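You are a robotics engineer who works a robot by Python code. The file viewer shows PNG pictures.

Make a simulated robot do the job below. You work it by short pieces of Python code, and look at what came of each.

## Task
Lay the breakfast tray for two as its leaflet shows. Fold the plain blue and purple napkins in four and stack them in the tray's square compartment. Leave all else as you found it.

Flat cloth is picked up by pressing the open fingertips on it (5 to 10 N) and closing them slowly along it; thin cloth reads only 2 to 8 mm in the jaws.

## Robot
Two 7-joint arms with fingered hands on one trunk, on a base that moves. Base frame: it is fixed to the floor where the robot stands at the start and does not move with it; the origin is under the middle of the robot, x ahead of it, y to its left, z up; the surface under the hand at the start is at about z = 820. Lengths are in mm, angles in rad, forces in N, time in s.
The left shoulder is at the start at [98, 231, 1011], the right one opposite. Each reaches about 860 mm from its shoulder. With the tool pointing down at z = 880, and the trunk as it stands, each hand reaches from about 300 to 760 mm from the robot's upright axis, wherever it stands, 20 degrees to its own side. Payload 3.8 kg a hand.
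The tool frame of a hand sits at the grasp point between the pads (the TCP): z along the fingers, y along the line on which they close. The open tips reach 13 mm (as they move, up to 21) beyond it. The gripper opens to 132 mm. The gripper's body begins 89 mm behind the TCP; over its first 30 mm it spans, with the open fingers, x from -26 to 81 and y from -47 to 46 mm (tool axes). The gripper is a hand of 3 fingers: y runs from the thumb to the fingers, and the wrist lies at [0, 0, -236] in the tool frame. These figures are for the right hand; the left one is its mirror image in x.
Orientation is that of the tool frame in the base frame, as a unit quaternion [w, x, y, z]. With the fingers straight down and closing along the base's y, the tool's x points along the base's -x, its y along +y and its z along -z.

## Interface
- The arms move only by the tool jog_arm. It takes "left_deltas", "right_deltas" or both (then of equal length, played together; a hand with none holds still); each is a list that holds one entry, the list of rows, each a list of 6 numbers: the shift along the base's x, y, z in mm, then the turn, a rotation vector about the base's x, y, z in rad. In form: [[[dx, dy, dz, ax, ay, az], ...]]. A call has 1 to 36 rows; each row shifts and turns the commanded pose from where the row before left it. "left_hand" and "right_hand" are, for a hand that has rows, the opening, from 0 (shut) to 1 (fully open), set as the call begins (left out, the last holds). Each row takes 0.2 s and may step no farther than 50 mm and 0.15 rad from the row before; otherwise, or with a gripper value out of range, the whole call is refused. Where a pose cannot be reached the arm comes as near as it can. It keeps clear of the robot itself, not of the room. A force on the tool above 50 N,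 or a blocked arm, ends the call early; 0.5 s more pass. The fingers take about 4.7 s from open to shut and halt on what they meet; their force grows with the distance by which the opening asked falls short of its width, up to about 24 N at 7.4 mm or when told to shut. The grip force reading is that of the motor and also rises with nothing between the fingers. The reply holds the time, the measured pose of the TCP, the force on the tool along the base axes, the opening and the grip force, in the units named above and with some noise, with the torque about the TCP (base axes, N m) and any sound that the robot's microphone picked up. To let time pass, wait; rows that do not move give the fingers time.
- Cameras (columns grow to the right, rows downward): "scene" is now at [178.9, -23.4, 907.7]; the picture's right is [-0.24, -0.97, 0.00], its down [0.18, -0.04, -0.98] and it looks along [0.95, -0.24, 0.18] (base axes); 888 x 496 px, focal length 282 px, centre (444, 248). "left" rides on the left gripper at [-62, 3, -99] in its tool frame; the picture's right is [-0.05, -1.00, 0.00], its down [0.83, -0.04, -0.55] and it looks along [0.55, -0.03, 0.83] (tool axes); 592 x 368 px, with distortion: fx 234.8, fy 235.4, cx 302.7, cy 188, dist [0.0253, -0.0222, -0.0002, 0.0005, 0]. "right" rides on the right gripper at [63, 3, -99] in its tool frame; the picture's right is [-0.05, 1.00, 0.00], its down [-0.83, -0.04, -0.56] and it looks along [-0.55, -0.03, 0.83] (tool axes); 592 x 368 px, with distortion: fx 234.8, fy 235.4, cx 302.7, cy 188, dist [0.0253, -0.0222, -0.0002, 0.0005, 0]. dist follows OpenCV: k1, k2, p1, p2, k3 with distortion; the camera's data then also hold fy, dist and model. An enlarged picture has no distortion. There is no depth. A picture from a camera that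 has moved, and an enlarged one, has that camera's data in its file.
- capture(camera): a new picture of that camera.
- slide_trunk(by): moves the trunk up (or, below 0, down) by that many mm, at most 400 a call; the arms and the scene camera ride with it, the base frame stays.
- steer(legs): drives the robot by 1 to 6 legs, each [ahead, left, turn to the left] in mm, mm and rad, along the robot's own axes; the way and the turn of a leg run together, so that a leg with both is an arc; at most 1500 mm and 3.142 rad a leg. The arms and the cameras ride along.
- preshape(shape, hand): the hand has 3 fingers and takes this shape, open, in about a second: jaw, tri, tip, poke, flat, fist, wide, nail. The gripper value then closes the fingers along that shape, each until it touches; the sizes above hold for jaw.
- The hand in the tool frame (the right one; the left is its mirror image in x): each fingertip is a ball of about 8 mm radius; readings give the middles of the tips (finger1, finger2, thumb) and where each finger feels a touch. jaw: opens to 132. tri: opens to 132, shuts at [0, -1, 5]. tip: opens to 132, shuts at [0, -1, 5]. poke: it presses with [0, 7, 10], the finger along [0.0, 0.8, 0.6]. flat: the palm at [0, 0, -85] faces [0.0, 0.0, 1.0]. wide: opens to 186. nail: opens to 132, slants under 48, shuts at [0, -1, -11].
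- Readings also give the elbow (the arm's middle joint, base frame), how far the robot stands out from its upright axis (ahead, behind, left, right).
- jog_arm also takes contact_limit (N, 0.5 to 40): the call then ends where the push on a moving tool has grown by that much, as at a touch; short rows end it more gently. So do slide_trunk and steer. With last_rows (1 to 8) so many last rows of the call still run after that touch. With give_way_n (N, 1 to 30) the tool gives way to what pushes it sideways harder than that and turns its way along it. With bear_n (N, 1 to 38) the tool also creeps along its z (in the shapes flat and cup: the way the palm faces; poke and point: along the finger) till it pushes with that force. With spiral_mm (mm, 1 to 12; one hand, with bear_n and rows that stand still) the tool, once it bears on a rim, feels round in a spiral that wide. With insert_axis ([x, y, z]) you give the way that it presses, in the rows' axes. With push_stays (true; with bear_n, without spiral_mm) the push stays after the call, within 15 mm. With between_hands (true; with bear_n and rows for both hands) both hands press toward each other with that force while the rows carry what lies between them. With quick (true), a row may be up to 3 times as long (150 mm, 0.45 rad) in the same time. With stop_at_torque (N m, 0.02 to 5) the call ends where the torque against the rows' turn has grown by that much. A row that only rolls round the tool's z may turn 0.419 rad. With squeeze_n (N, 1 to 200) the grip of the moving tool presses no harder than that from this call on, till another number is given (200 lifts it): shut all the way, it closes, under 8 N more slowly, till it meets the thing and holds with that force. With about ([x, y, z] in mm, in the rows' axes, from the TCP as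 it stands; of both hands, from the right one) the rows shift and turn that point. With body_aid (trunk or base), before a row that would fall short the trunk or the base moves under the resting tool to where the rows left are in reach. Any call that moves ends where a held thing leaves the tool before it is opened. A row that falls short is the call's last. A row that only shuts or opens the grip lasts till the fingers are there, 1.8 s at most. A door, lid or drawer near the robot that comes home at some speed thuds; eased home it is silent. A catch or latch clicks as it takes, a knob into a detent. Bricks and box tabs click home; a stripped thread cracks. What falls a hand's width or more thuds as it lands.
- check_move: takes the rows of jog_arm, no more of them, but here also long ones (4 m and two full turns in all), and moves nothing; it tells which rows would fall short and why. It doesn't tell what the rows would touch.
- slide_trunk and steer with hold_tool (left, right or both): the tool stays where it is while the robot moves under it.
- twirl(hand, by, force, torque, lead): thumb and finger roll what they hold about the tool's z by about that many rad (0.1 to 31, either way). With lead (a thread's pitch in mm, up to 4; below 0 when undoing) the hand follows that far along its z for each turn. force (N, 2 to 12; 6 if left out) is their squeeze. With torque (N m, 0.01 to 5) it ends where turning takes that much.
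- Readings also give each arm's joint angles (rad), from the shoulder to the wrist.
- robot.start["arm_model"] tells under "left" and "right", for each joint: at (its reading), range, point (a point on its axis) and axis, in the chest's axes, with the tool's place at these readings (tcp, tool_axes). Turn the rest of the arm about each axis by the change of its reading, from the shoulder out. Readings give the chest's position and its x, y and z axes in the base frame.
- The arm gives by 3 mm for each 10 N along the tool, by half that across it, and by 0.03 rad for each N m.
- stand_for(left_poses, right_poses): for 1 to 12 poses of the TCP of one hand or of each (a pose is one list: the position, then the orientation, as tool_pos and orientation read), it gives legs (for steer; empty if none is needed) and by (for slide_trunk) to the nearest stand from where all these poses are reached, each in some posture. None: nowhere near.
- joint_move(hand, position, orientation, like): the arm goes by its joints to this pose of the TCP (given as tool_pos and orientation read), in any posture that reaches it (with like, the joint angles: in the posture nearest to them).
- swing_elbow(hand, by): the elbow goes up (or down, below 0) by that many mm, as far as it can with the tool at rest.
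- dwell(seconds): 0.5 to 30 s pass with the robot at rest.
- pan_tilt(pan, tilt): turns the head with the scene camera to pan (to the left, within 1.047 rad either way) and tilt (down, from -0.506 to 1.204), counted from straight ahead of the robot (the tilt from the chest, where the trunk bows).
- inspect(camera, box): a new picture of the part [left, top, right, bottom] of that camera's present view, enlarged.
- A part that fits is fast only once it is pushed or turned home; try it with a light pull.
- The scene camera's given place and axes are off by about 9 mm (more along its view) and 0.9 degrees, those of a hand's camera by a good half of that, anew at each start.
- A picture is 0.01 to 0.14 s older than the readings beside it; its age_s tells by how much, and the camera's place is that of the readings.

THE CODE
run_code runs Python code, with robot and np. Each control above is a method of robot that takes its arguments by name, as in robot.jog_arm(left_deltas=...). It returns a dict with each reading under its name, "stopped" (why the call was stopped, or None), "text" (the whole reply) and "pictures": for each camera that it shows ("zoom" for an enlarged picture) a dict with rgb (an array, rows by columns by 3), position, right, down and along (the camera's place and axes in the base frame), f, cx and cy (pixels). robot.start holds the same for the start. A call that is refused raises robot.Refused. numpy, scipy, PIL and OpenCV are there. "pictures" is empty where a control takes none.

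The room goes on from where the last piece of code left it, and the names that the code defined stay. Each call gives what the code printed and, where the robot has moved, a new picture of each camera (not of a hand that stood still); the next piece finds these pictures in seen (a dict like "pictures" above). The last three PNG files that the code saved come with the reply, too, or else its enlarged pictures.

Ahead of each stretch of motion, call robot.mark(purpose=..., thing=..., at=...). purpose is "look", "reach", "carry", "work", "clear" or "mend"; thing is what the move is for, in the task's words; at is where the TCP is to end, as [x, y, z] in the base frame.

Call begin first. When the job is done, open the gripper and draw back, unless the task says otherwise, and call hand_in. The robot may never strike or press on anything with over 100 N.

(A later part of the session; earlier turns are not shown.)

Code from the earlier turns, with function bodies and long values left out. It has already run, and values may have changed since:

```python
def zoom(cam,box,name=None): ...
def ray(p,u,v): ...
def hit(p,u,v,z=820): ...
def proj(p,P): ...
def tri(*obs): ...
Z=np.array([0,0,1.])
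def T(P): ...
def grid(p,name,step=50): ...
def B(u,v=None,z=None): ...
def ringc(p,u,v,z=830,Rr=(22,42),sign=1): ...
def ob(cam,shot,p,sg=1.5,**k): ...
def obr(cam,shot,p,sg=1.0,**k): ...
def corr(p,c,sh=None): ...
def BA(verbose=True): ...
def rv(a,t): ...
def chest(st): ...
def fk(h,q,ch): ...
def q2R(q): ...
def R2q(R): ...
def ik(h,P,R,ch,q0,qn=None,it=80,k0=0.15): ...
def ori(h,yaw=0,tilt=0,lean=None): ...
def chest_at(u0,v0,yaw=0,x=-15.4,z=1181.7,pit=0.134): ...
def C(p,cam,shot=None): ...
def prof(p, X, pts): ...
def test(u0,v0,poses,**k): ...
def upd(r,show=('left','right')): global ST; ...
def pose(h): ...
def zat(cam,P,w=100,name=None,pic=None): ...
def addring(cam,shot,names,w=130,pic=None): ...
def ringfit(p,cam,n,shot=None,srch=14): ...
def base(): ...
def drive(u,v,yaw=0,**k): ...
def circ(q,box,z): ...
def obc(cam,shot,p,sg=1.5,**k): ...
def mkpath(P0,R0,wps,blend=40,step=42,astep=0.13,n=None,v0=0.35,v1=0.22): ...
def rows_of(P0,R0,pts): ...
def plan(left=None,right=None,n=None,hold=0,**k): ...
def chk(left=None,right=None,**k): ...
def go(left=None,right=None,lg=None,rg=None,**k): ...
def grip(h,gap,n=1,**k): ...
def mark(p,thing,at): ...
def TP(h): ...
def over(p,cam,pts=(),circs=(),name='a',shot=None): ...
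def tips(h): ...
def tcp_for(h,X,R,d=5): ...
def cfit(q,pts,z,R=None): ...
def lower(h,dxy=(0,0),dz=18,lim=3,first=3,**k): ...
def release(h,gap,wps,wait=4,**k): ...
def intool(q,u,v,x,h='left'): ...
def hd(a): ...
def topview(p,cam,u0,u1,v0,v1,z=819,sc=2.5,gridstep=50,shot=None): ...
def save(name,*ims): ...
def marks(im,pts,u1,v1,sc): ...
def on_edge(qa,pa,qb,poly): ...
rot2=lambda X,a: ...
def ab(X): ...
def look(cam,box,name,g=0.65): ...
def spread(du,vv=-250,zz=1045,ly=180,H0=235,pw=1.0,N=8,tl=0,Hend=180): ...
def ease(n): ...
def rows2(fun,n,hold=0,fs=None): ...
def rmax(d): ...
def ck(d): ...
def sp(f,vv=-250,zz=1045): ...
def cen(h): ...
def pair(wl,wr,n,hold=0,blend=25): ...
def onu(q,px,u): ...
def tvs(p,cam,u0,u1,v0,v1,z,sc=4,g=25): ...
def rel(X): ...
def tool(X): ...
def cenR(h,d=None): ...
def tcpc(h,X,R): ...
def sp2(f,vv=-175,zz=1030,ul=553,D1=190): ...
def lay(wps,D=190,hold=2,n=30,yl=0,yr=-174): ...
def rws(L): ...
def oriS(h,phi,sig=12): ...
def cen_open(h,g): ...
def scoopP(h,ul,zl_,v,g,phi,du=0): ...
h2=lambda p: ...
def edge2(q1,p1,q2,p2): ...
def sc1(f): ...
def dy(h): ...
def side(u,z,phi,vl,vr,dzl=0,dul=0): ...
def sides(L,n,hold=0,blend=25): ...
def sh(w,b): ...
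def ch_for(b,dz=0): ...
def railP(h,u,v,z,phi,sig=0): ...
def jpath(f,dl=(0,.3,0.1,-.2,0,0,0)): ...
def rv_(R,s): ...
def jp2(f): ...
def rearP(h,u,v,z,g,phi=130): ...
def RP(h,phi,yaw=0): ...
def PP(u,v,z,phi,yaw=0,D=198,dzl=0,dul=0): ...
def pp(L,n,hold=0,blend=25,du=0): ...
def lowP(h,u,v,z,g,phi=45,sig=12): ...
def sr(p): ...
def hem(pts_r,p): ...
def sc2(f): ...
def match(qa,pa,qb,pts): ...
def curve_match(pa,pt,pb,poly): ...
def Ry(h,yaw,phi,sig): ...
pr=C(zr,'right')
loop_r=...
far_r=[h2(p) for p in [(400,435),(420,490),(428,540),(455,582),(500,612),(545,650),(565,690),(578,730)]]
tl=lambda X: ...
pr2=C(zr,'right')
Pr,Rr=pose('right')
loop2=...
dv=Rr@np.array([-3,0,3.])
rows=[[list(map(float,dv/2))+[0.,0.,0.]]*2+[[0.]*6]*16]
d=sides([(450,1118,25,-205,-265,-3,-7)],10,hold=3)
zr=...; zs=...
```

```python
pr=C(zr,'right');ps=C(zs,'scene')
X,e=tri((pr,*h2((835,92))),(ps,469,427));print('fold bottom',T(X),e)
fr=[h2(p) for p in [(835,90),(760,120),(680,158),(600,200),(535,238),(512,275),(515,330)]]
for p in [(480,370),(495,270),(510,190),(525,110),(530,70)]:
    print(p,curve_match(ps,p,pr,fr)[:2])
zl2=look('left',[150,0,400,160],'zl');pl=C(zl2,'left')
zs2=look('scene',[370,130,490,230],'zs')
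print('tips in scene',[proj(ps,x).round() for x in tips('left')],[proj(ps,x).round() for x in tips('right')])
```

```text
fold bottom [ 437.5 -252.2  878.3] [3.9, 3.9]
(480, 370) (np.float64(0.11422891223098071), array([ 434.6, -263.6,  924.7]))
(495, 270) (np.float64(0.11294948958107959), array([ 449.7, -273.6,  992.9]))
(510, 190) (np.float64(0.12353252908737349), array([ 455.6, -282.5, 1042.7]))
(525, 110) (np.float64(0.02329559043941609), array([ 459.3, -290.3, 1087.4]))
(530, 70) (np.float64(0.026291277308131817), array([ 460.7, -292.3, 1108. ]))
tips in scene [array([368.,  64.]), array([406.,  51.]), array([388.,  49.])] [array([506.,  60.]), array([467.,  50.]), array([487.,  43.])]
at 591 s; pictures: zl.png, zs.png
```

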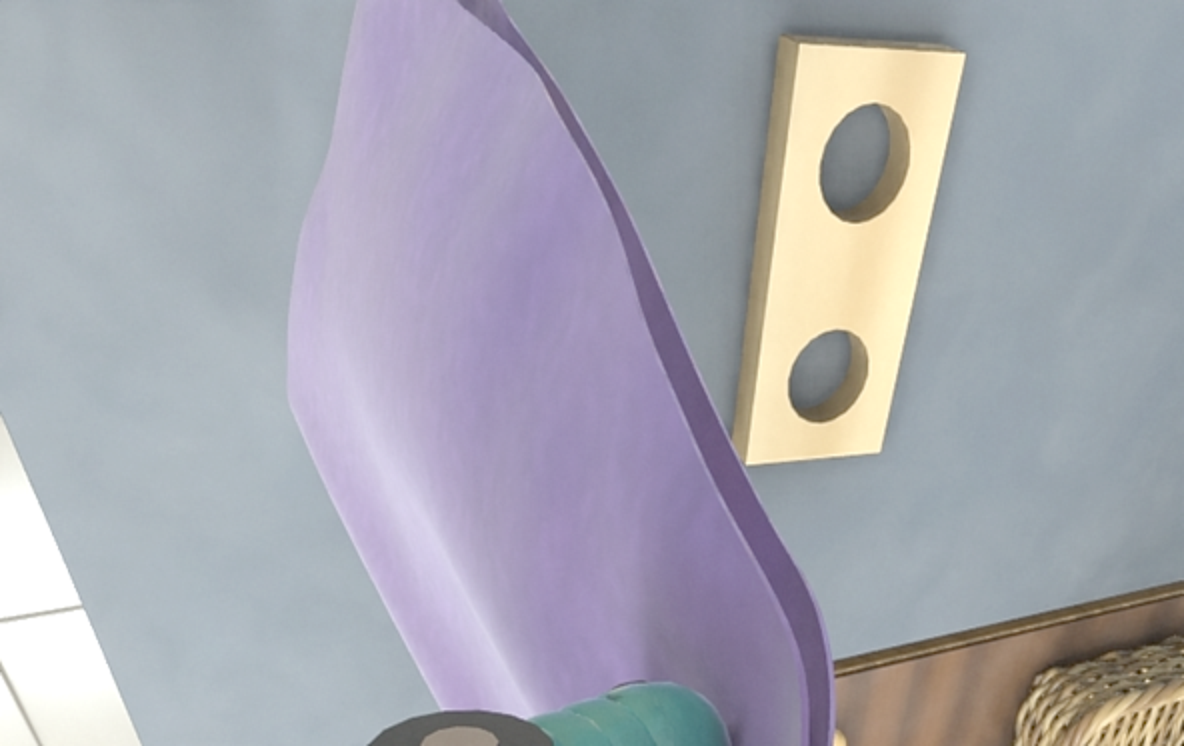

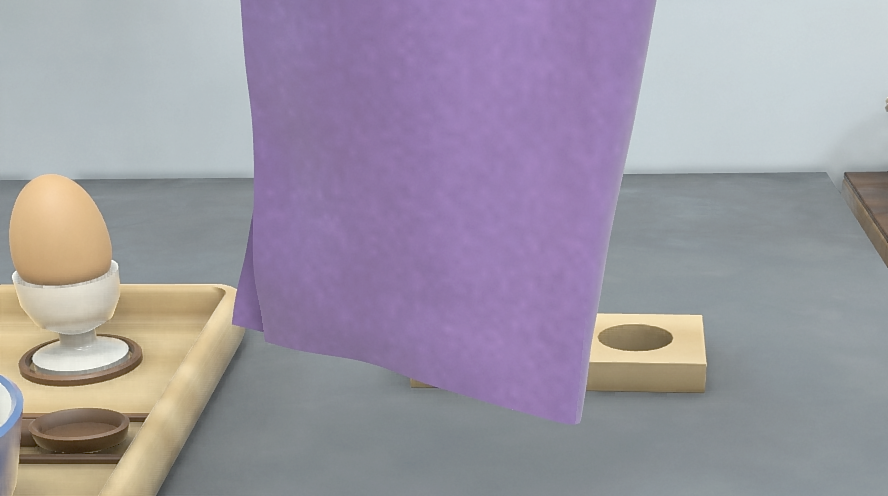

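```python
SL,SR=20,4
def sideP(u,z,phi,vm,sep=57.5,dz=-12,du=-7):
    ph=np.radians(phi)
    # offset dz runs along the fingers' direction (in the sheet), du across it
    off=np.array([du*np.cos(ph)*0+du-dz*np.sin(ph)*0,sep,dz])
    r=np.array([u,vm-sep/2,z]);return (r+off,oriS('left',phi,SL)),(r,oriS('right',phi,SR))
def sidesP(L,n,hold=0,blend=25):
    W=[sideP(*w) for w in L];return pair([w[0] for w in W],[w[1] for w in W],n,hold,blend)
d=sidesP([(440,1140,25,-235,57.5,-13,-7)],7,hold=3)
if ck(d):
    mark('carry','purple napkin',tcp_for('right',[440,-264,1140],oriS('right',25,SR)))
    upd(robot.jog_arm(**d))
    print(cen('left'),cen('right'),dy('left'),dy('right'))
    zr=look('right',[195,0,445,200],'zr');zs=look('scene',[330,0,560,230],'zs');zl=look('left',[150,0,400,200],'zl')
```

```text
{'left_deltas': (np.float64(3.0), np.float64(0.03)), 'right_deltas': (np.float64(6.0), np.float64(0.031))} ['every row is in reach']
t=594.1 stop=None
 left T[ 435.  -203.6 1133.5] F[-2.9 -3.6  0.7] gap 0.0 gf 6.6 q [1.69, 0.75, -1.01, 1.34, 1.48, -1.35, -2.26] elb[ 154.   91. 1244.]
 right T[ 432.3 -267.3 1147.6] F[0.3 1.  0.2] gap 0.0 gf 7.4 q [1.81, 0.57, -1.03, 1.2, 1.31, -1.6, -2.17] elb[ 166. -511. 1267.]
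  left_mean force: [-3.56, -2.76, 0.88] | right_mean force: [0.26, 0.71, 0.1] | left joints allow a turn about the tool's z of: [0.698, -5.236] | right joints allow a turn about the tool's z of: [5.411, -0.873]
[ 433.6 -205.8 1126.5] [ 440.3 -263.6 1139.8] [10.7 12.1] [13.3 14.3]
at 594 s; pictures: scene, right, left, zr.png, zs.png, zl.png
```

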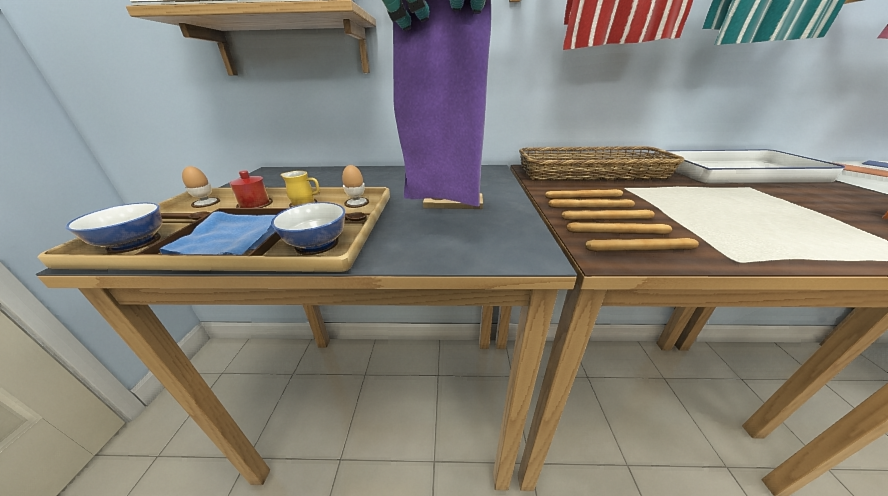

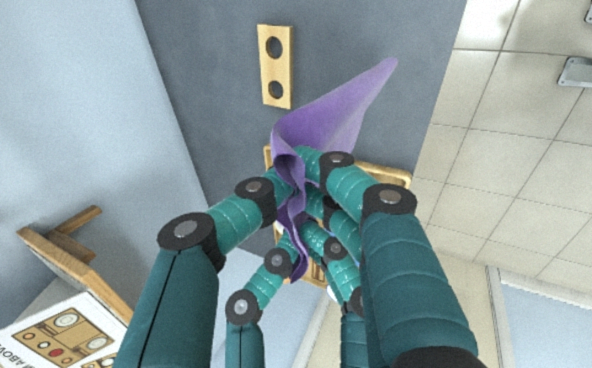

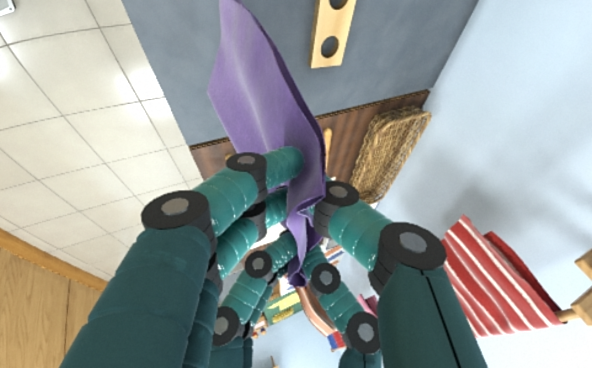

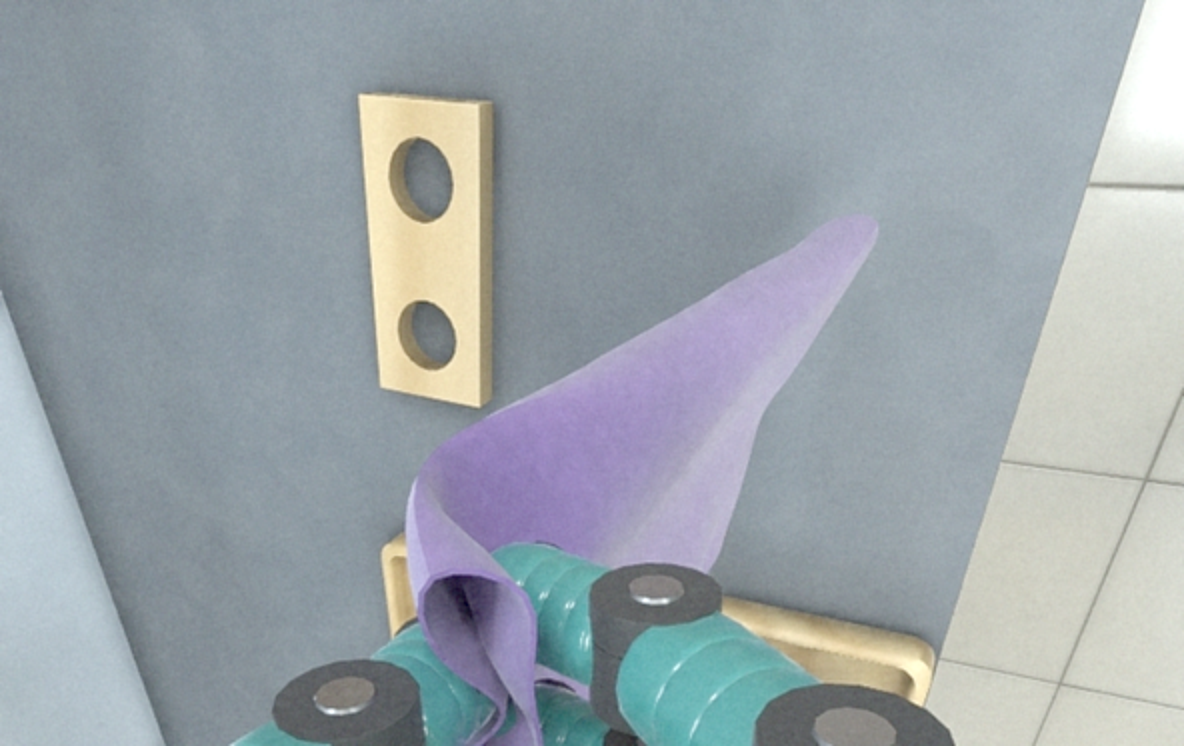

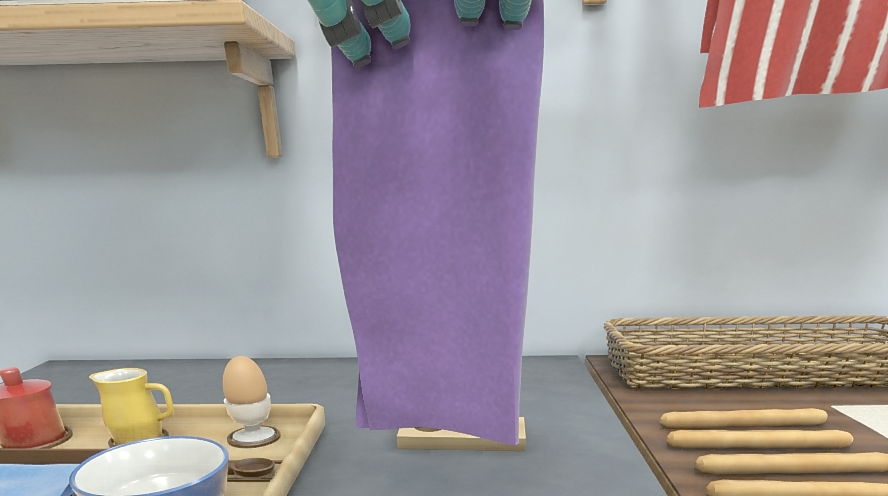

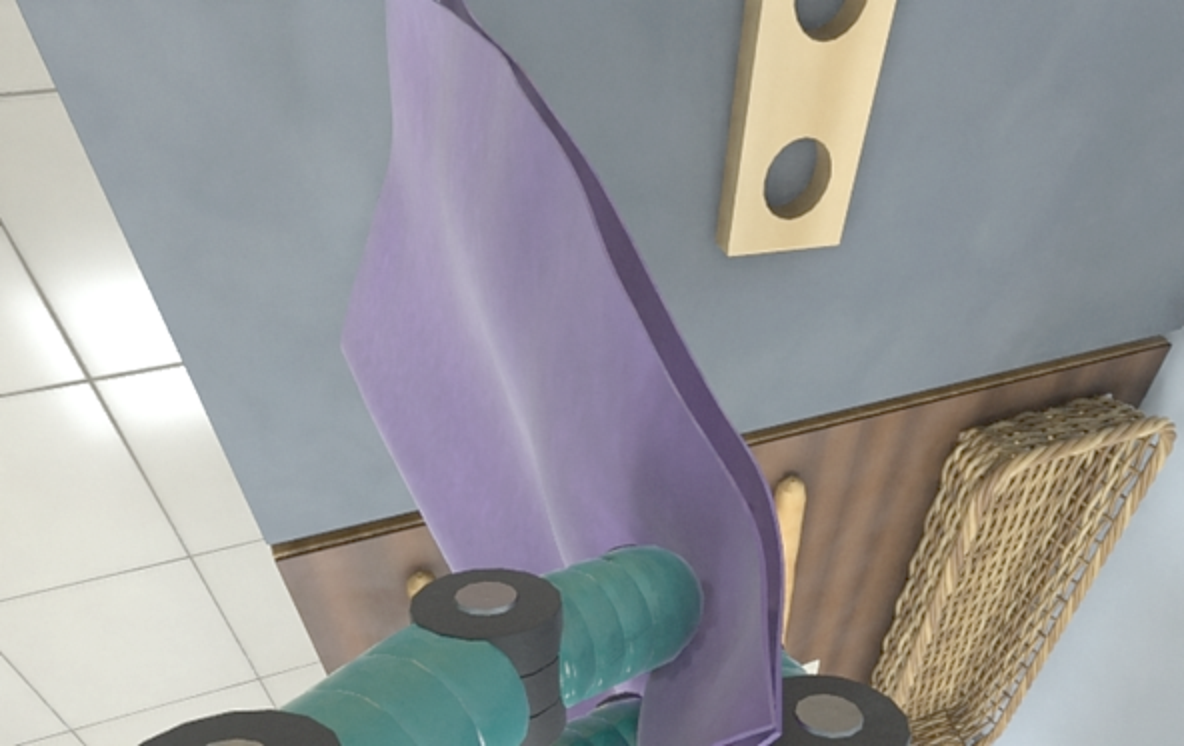

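```python
pr=C(zr,'right');ps=C(zs,'scene');pl=C(zl,'left')
X,e=tri((pr,*h2((868,218))),(ps,517,445));print('fold bottom',T(X),e)
X,e=tri((pl,*h2((341,343))),(ps,517,445));print('fold bottom L',T(X),e)
X,e=tri((pl,*h2((341,343))),(pr,*h2((868,218))));print('fold bottom LR',T(X),e)
ol=[h2(p) for p in [(435,0),(480,35),(520,75),(575,185),(640,330),(700,440),(750,520),(768,620),(775,725)]]
for p in [(368,425),(360,370),(348,305),(335,240),(333,170),(333,100),(332,55)]:
    print('open',p,curve_match(ps,p,pl,ol)[:2])
fr=[h2(p) for p in [(860,214),(760,265),(660,318),(560,372),(460,430),(415,480),(408,540)]]
for p in [(521,380),(527,290),(534,200),(540,100),(543,20)]:
    print('fold',p,curve_match(ps,p,pr,fr)[:2])
for u in(420,440,460): 
    o,d=ray(ps,368,428);o=T(o);d=T(d*1000)/1000;print(u,(o+d*(u-o[0])/d[0]).round(1))
```

```text
fold bottom [ 421.3 -284.6  899. ] [2.6, 2.6]
fold bottom L [ 409.8 -283.8  901.7] [2.5, 2.5]
fold bottom LR [ 415.5 -281.9  901.6] [6.1, 6.1]
open (368, 425) (np.float64(12.461925241315699), array([ 455. , -185.4,  903.6]))
open (360, 370) (np.float64(2.53335632519341), array([ 448.8, -179.2,  944.4]))
open (348, 305) (np.float64(0.04286064133691605), array([ 447.6, -173.9,  987.4]))
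open (335, 240) (np.float64(0.135131266010534), array([ 446. , -169.8, 1026.5]))
open (333, 170) (np.float64(0.12394464503806005), array([ 443.3, -173. , 1063.9]))
open (333, 100) (np.float64(0.1793310831185493), array([ 441.1, -177.1, 1097.4]))
open (332, 55) (np.float64(0.04558013468406977), array([ 440.7, -178.8, 1117.2]))
fold (521, 380) (np.float64(0.09073824200838292), array([ 424. , -287.9,  943.2]))
fold (527, 290) (np.float64(0.12871565666197043), array([ 431.4, -289.6,  997.8]))
fold (534, 200) (np.float64(0.04955608267382778), array([ 437.2, -291.5, 1046.8]))
fold (540, 100) (np.float64(0.10563149716126212), array([ 443.9, -292.6, 1095.6]))
fold (543, 20) (np.float64(0.00926943269059154), array([ 447.8, -292.3, 1130.8]))
420 [ 420.  -184.6  912.2]
440 [ 440.  -181.5  904.5]
460 [ 460.  -178.5  896.8]
at 594 s; pictures: none, as the robot has not moved
```

```python
mark('carry','purple napkin',TP('right')+[19,377,0] if np.ndim(TP('right'))==1 else [451,110,1147])
drive(-160,130.5)
upd(robot.dwell(seconds=0.5))
print(cen('left'),cen('right'),dy('left'),dy('right'))
zs=look('scene',[290,60,600,300],'zs')
```

```text
t=598.5 stop=None
 left T[ 454.2  170.1 1133.8] F[-3.2 -3.7  0.9] gap 0.0 gf 6.8 q [1.68, 0.75, -1.0, 1.34, 1.48, -1.34, -2.26] elb[ 174.  468. 1243.]
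 right T[ 450.8  106.1 1147.9] F[-0.1  1.3 -0.1] gap 0.0 gf 7.5 q [1.81, 0.58, -1.03, 1.2, 1.31, -1.6, -2.17] elb[ 183. -136. 1266.]
base [-157.361, 132.089, -0.003]
t=599.2 stop=None
 left T[ 454.4  171.2 1133.9] F[-3.1 -3.9  0.9] gap 0.0 gf 6.6 q [1.68, 0.75, -1.0, 1.34, 1.48, -1.34, -2.26] elb[ 174.  468. 1243.]
 right T[ 450.9  107.3 1147.6] F[0.1 0.9 0. ] gap 0.0 gf 7.3 q [1.81, 0.58, -1.03, 1.2, 1.31, -1.6, -2.17] elb[ 183. -136. 1266.]
  left_mean force: [-3.94, -2.9, 0.87] | right_mean force: [0.1, 0.95, 0.01]
[ 453.   168.9 1126.9] [ 458.9  111.  1139.8] [10.7 12.1] [13.3 14.3]
at 599 s; pictures: scene, right, left, zs.png
```

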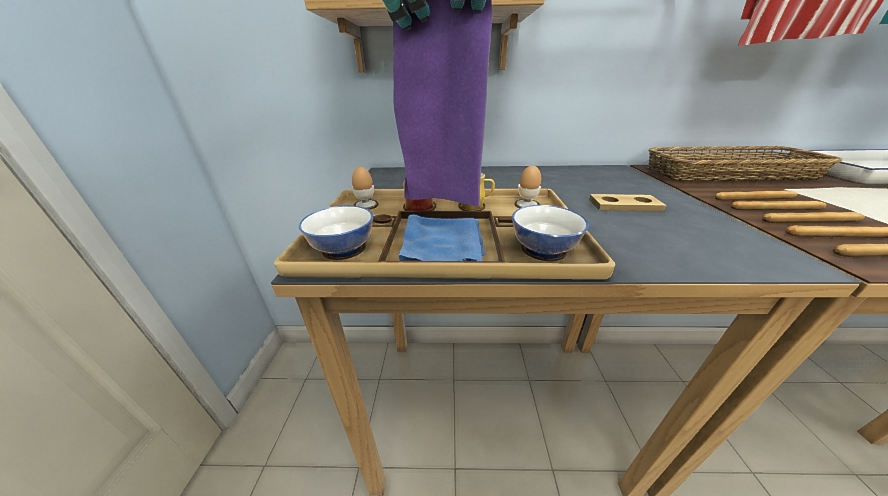

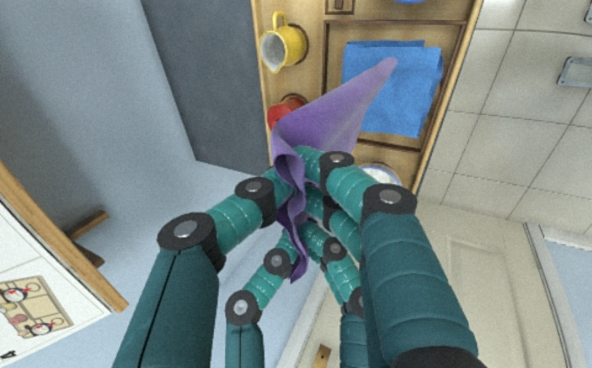

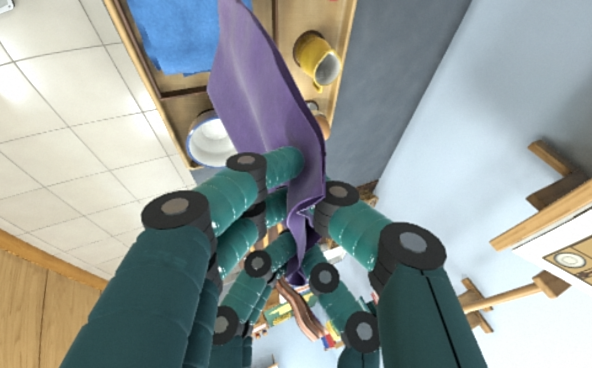

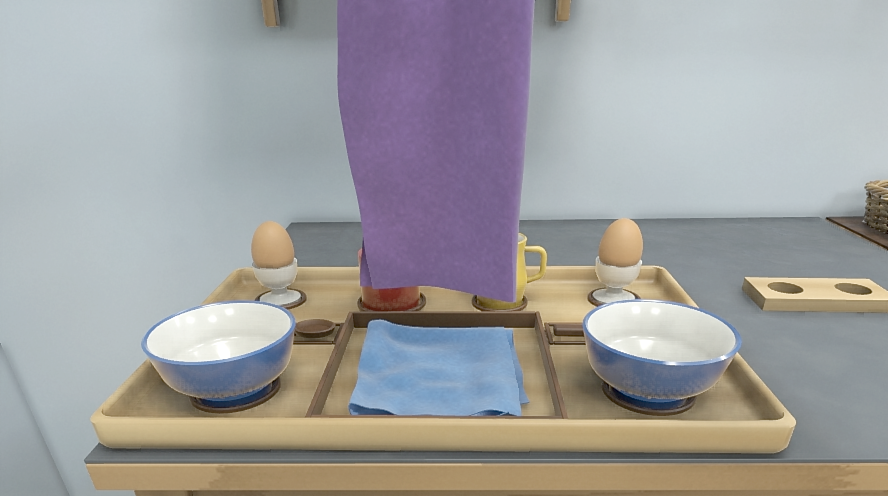

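```python
zr=look('right',[300,0,500,170],'zr');zs=look('scene',[375,195,510,285],'zs');zl=look('left',[90,0,300,130],'zl')
```

```text
at 599 s; pictures: zr.png, zs.png, zl.png
```

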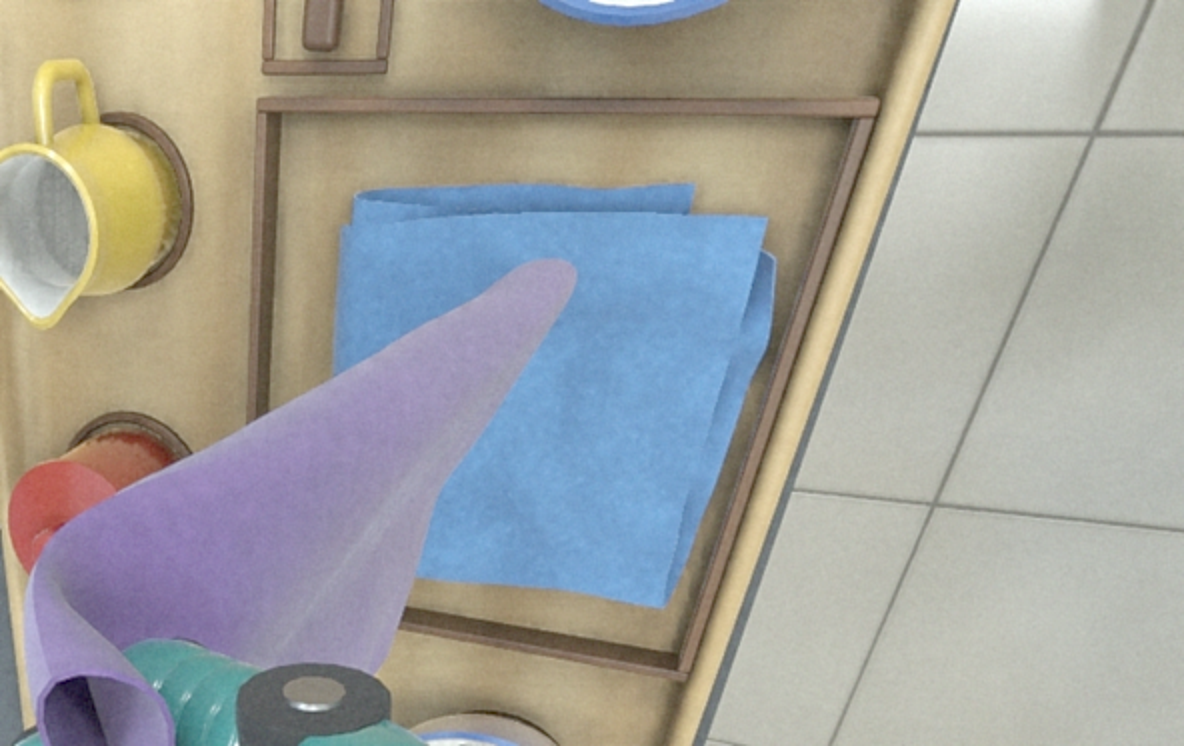

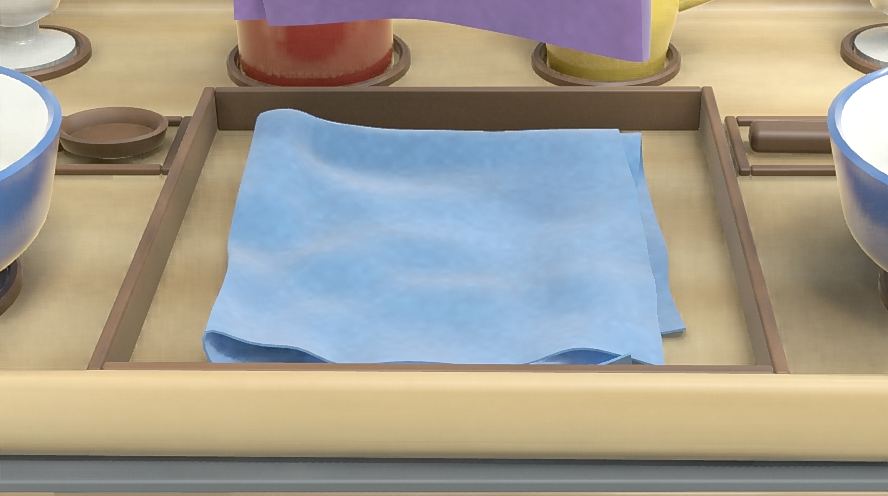

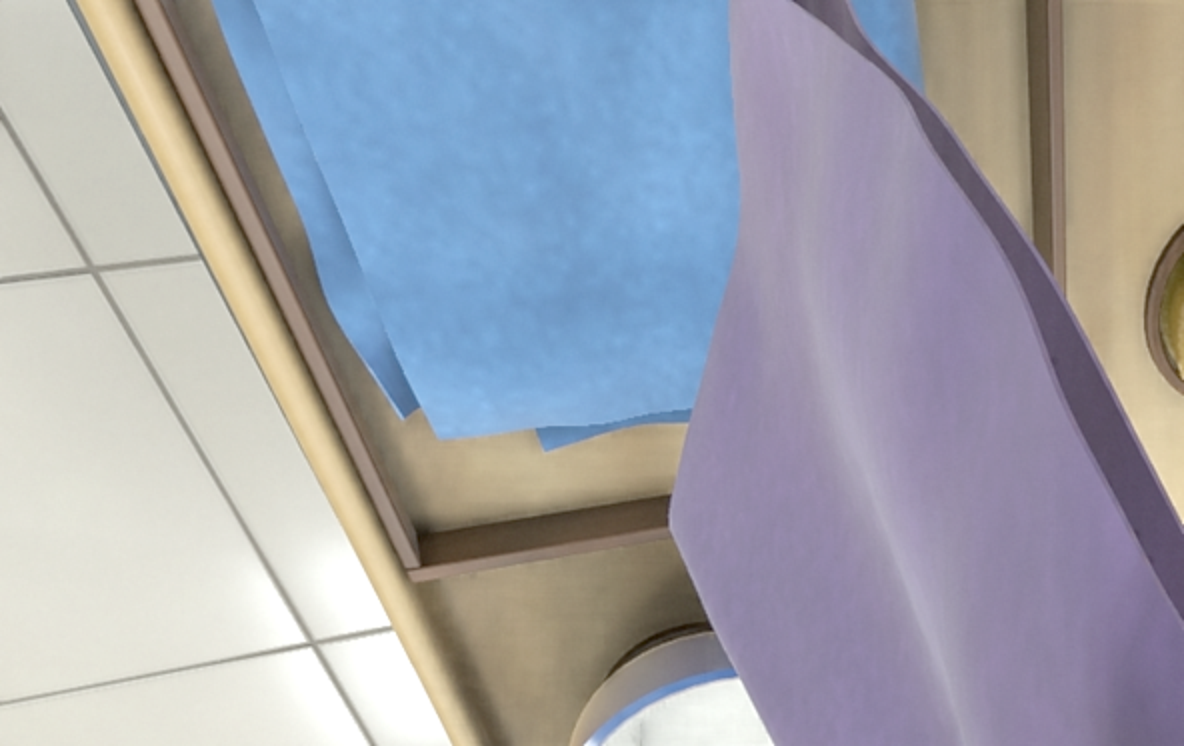

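```python
pr=C(zr,'right');ps=C(zs,'scene');pl=C(zl,'left')
for nm,a,b in [('bottom corner',(693,184),(686,330)),('third corner',(762,250),(632,356)),('fold R',(343,226),(618,130)),('near L',(665,607),(205,333)),('wall nr R',(877,98),(789,372)),('wall far R',(258,98),(712,87)),('wall nr L',(685,680),(88,368))]:
    X,e=tri((pr,*h2(a)),(ps,*b));print(nm,T(X),e,'| hit',T(hit(pr,*h2(a),842 if 'wall' in nm else 829)))
print('top corner',T(hit(pr,*h2((768,217)),829)),'fold bottom R',T(hit(pr,*h2((356,193)),829)))
for p in [(548,450),(440,438),(403,418),(412,575)]: print(p,T(hit(pl,*h2(p),829)))
print('far L',T(hit(ps,262,113,842)),T(hit(ps,262,113,836)))
print('rim',T(hit(ps,444,380,846)),T(hit(pr,*h2((850,300)),846)))
```

```text
bottom corner [412.1  79.1 830.9] [3.4, 3.4] | hit [412.9  82.6 829. ]
third corner [388.8  95.8 837.7] [2.8, 2.8] | hit [389. 100. 829.]
fold R [518.   90.3 842.8] [3.4, 3.4] | hit [522.7  95.6 829. ]
near L [389.  208.5 846.4] [3.5, 3.5] | hit [388.4 220.2 829. ]
wall nr R [371.4  58.3 843.9] [2.8, 2.8] | hit [371.9  61.1 842. ]
wall far R [548.7  54.6 844.2] [2.7, 2.7] | hit [550.2  57.3 842. ]
wall nr L [375.5 236.8 844.7] [3.7, 3.7] | hit [375.3 242.4 842. ]
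top corner [389.9  91.2 829. ] fold bottom R [518.8  85.6 829. ]
(548, 450) [406.4  75.7 829. ]
(440, 438) [383.3  82.8 829. ]
(403, 418) [377.2  88.9 829. ]
(412, 575) [363.1  49.  829. ]
far L [533.8 207.8 842. ] [547.  209.9 836. ]
rim [364.7 142.  846. ] [363.  109.7 846. ]
at 599 s; pictures: none, as the robot has not moved
```

```python
VM=144
S=lambda u,z,phi=25,vm=None,sep=57.5,dz=-13,du=-7:(u,z,phi,VM if vm is None else vm,sep,dz,du)
d=sidesP([S(322,1112),S(322,1067)],13,hold=1,blend=30)
if ck(d):
    mark('carry','purple napkin',tcp_for('right',[484,VM-29,1037],oriS('right',25,SR)))
    upd(robot.jog_arm(**d))
    zs0=look('scene',[330,100,560,300],'zs0')
    d=sidesP([S(400,1061),S(448,1041),S(478,1038)],17,hold=2,blend=25)
    if ck(d):
        upd(robot.jog_arm(**d))
        print(cen('left'),cen('right'),dy('left'),dy('right'))
        zs=look('scene',[365,170,520,285],'zs');zr=look('right',[250,0,560,200],'zr')
```

```text
{'left_deltas': (np.float64(18.0), np.float64(0.0)), 'right_deltas': (np.float64(18.0), np.float64(0.001))} ['every row is in reach']
t=602.3 stop=None
 left T[ 316.   174.7 1060.6] F[-3.1 -2.8  0.9] gap 0.0 gf 6.8 q [1.5, 0.95, -1.02, 2.03, 1.33, -1.31, -1.8] elb[ 144.  539. 1211.]
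 right T[ 314.3  111.4 1075. ] F[-0.2  0.   0.5] gap 0.0 gf 6.6 q [1.63, 0.71, -1.03, 1.9, 1.27, -1.68, -1.68] elb[ 177. -195. 1223.]
  left joints allow a turn about the tool's z of: [1.222, -5.061] | right joints allow a turn about the tool's z of: [4.712, -1.396]
{'left_deltas': (np.float64(11.0), np.float64(0.0)), 'right_deltas': (np.float64(11.0), np.float64(0.0))} ['every row is in reach']
t=606.4 stop=None
 left T[ 472.8  174.5 1032.6] F[-3.5 -3.1  0.8] gap 0.0 gf 6.6 q [1.52, 0.71, -1.05, 1.33, 1.38, -1.19, -2.29] elb[ 176.  471. 1189.]
 right T[ 469.3  111.5 1045.4] F[-0.2  0.5  0. ] gap 0.0 gf 6.5 q [1.65, 0.53, -1.09, 1.22, 1.19, -1.45, -2.15] elb[ 189. -138. 1209.]
  left_mean force: [-3.98, -2.32, 0.68] | right_mean force: [-0.2, 0.52, -0.07] | left joints allow a turn about the tool's z of: [0.698, -6.283] | right joints allow a turn about the tool's z of: [6.109, -0.873]
[ 471.5  172.3 1025.6] [ 477.7  115.2 1037.8] [10.7 12.1] [13.3 12.8]
at 606 s; pictures: scene, right, left, zs0.png, zs.png, zr.png
```

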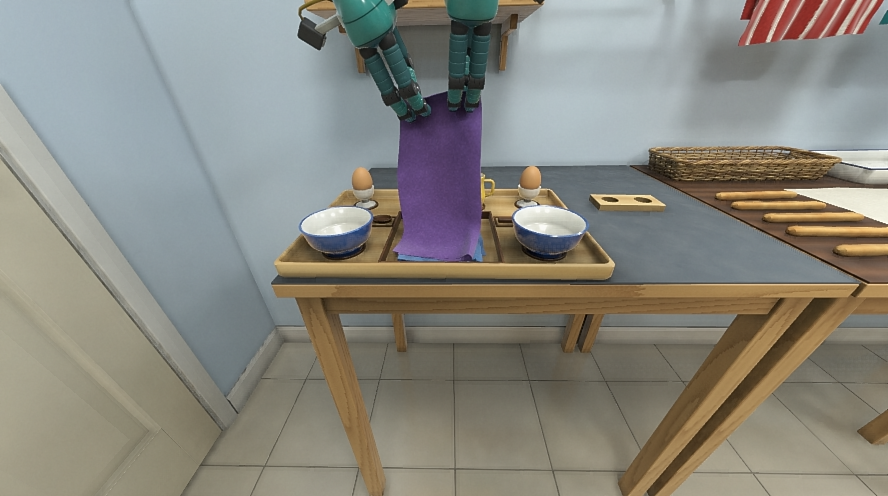

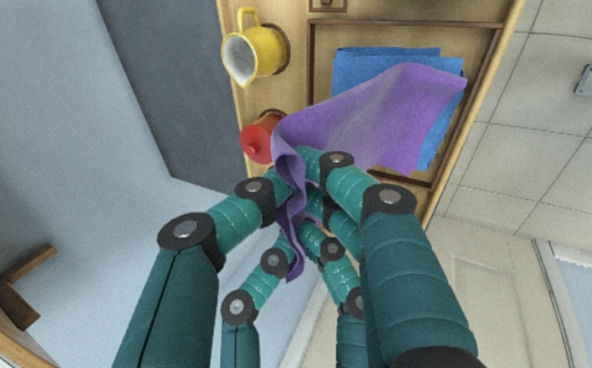

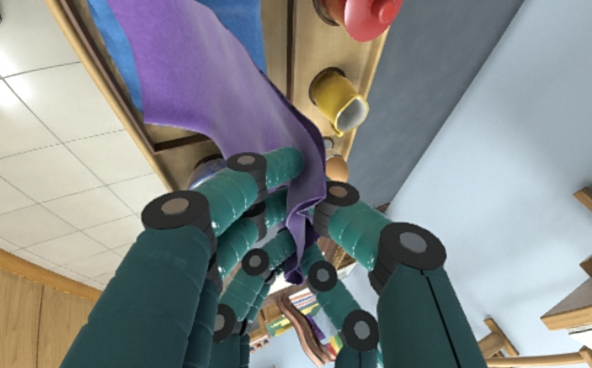

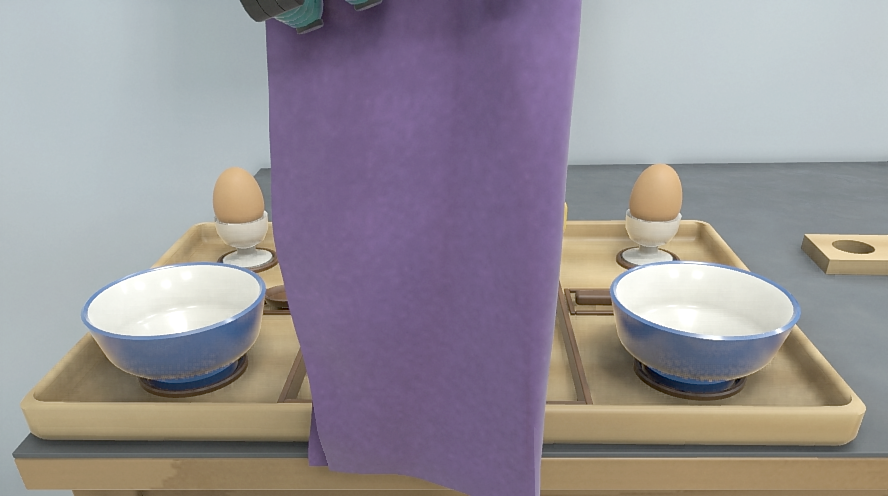

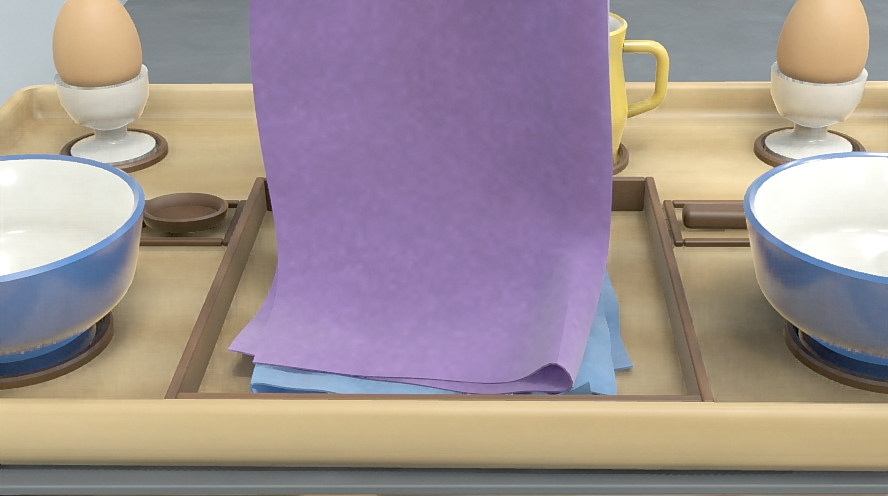

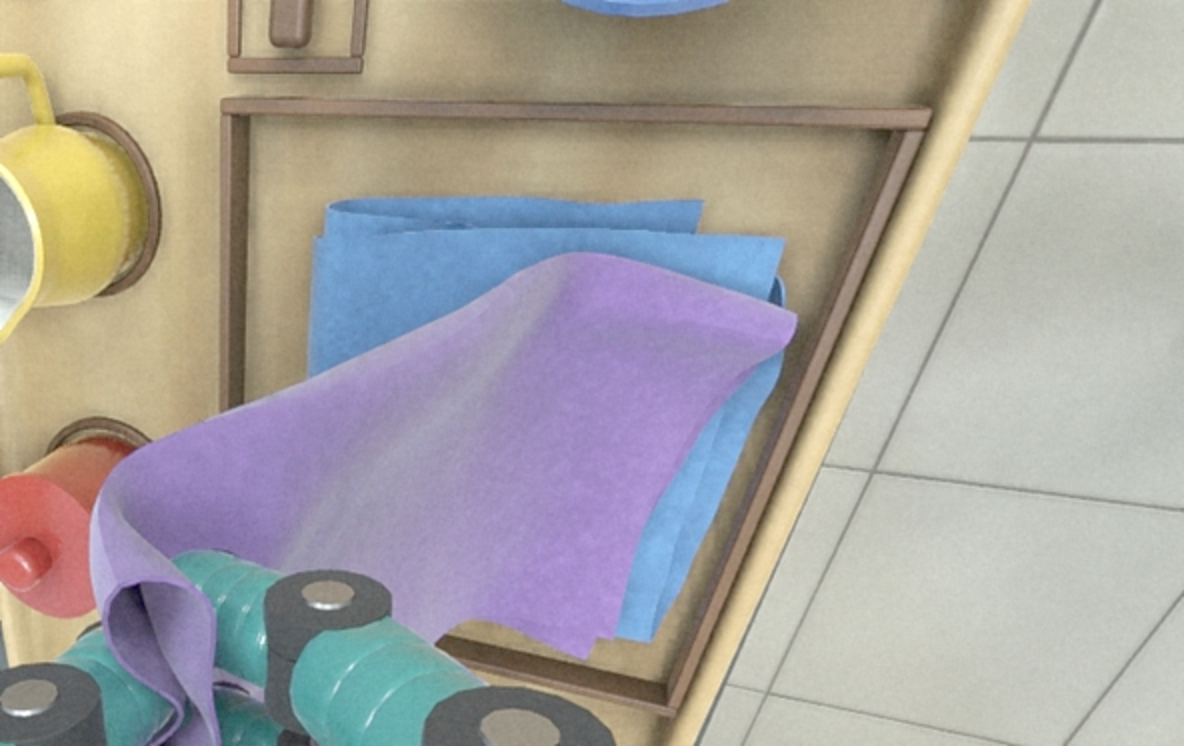

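```python
pr=C(zr,'right');ps=C(zs,'scene')
zl=look('left',[80,0,340,180],'zl');pl=C(zl,'left')
for nm,a,b in [('fold corner',(797,316),(572,385)),('open lower',(586,659),(229,349)),('open upper',(613,638),(253,362)),('blue bottom',(703,200),(633,368)),('wall nr R',(931,108),(714,402)),('wall far R',(222,98),(654,178)),('wall nr L',(672,716),(165,398))]:
    X,e=tri((pr,*h2(a)),(ps,*b));print(nm,T(X),e)
fr=[h2(p) for p in [(797,316),(700,283),(620,257),(575,251),(530,265),(450,312),(300,380),(130,450),(95,510)]]
for p in [(582,350),(595,305),(606,265),(611,220),(612,150),(610,80),(608,10)]:
    print('fold',p,curve_match(ps,p,pr,fr)[:2])
```

```text
fold corner [383.7 102.5 842.4] [2.7, 2.7]
open lower [410.5 221.4 841.8] [3.0, 3.0]
open upper [403.9 211.8 840.3] [2.7, 2.7]
blue bottom [413.5  78.  829.7] [2.5, 2.5]
wall nr R [372.3  57.3 842.6] [2.3, 2.3]
wall far R [550.8  53.  842.7] [1.7, 1.7]
wall nr L [377.8 236.9 843.3] [3.2, 3.2]
fold (582, 350) (np.float64(3.646732038755146), array([431.2,  94. , 826.4]))
fold (595, 305) (np.float64(4.003649920126488), array([430.7,  90.3, 845.9]))
fold (606, 265) (np.float64(4.11748177815561), array([430.4,  87.2, 862.4]))
fold (611, 220) (np.float64(1.7737317469027716), array([430.2,  85.2, 879.8]))
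fold (612, 150) (np.float64(0.0576686068316516), array([444.9,  83.5, 899.6]))
fold (610, 80) (np.float64(0.05813521326063172), array([452.7,  84.7, 922.3]))
fold (608, 10) (np.float64(0.12764934722362792), array([459.1,  85.9, 944.8]))
at 606 s; pictures: zl.png
```

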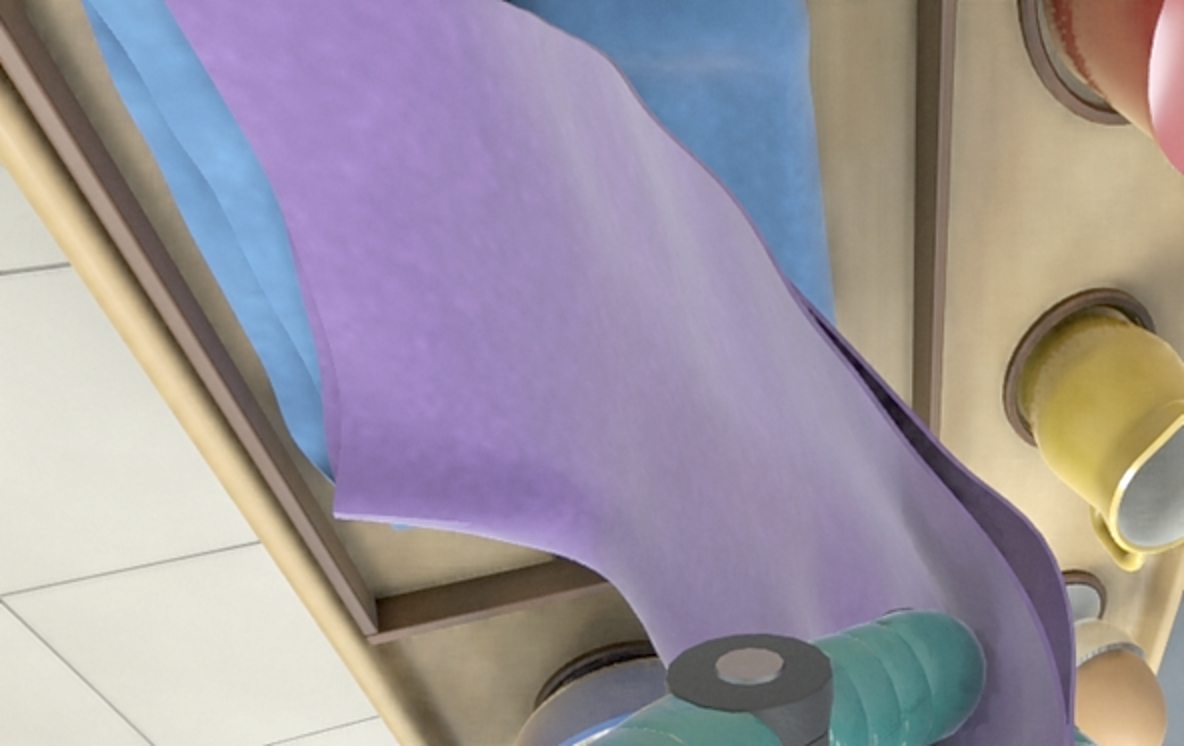

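```python
def sideY(u,z,vm,yaw,phi=25,sep=57.5,dz=-13,du=-7):
    """u: right grip at yaw 0; pair yawed about its middle"""
    Rz=rv(Z,np.radians(yaw));m=np.array([u+du/2,vm,z+dz/2]);o=Rz@np.array([du/2,sep/2,dz/2])
    return (m+o,Rz@oriS('left',phi,SL)),(m-o,Rz@oriS('right',phi,SR))
def sidesY(L,n,hold=0,blend=25):
    W=[sideY(*w) for w in L];return pair([w[0] for w in W],[w[1] for w in W],n,hold,blend)
d=sidesY([(489,1039,152,11)],6,hold=2)
if ck(d):
    mark('work','purple napkin',tcp_for('right',[494,124,1039],Ry('right',11,25,SR)))
    upd(robot.jog_arm(**d))
    print(cen('left'),cen('right'),dy('left'),dy('right'))
    zs=look('scene',[365,170,520,285],'zs');zr=look('right',[250,0,560,200],'zr');zl=look('left',[60,0,340,180],'zl')
```

```text
{'left_deltas': (np.float64(3.0), np.float64(0.055)), 'right_deltas': (np.float64(6.0), np.float64(0.056))} ['every row is in reach']
t=608.1 stop=None
 left T[ 477.3  182.6 1032.8] F[-3.3 -3.9  0.8] gap 0.0 gf 7.0 q [1.54, 0.71, -1.08, 1.36, 1.27, -1.22, -2.04] elb[ 177.  468. 1193.]
 right T[ 486.2  119.2 1046.9] F[-0.6  0.7 -0.2] gap 0.0 gf 6.8 q [1.65, 0.5, -1.06, 1.09, 1.25, -1.38, -2.44] elb[ 190. -129. 1208.]
  left_mean force: [-4.23, -2.87, 0.94] | right_mean force: [-0.31, 0.87, -0.01] | left joints allow a turn about the tool's z of: [0.873, -6.109] | right joints allow a turn about the tool's z of: [6.283, -0.524]
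[ 476.4  180.2 1025.8] [ 493.7  124.5 1039.3] [10.7 12.1] [13.3 12.8]
at 608 s; pictures: scene, right, left, zs.png, zr.png, zl.png
```

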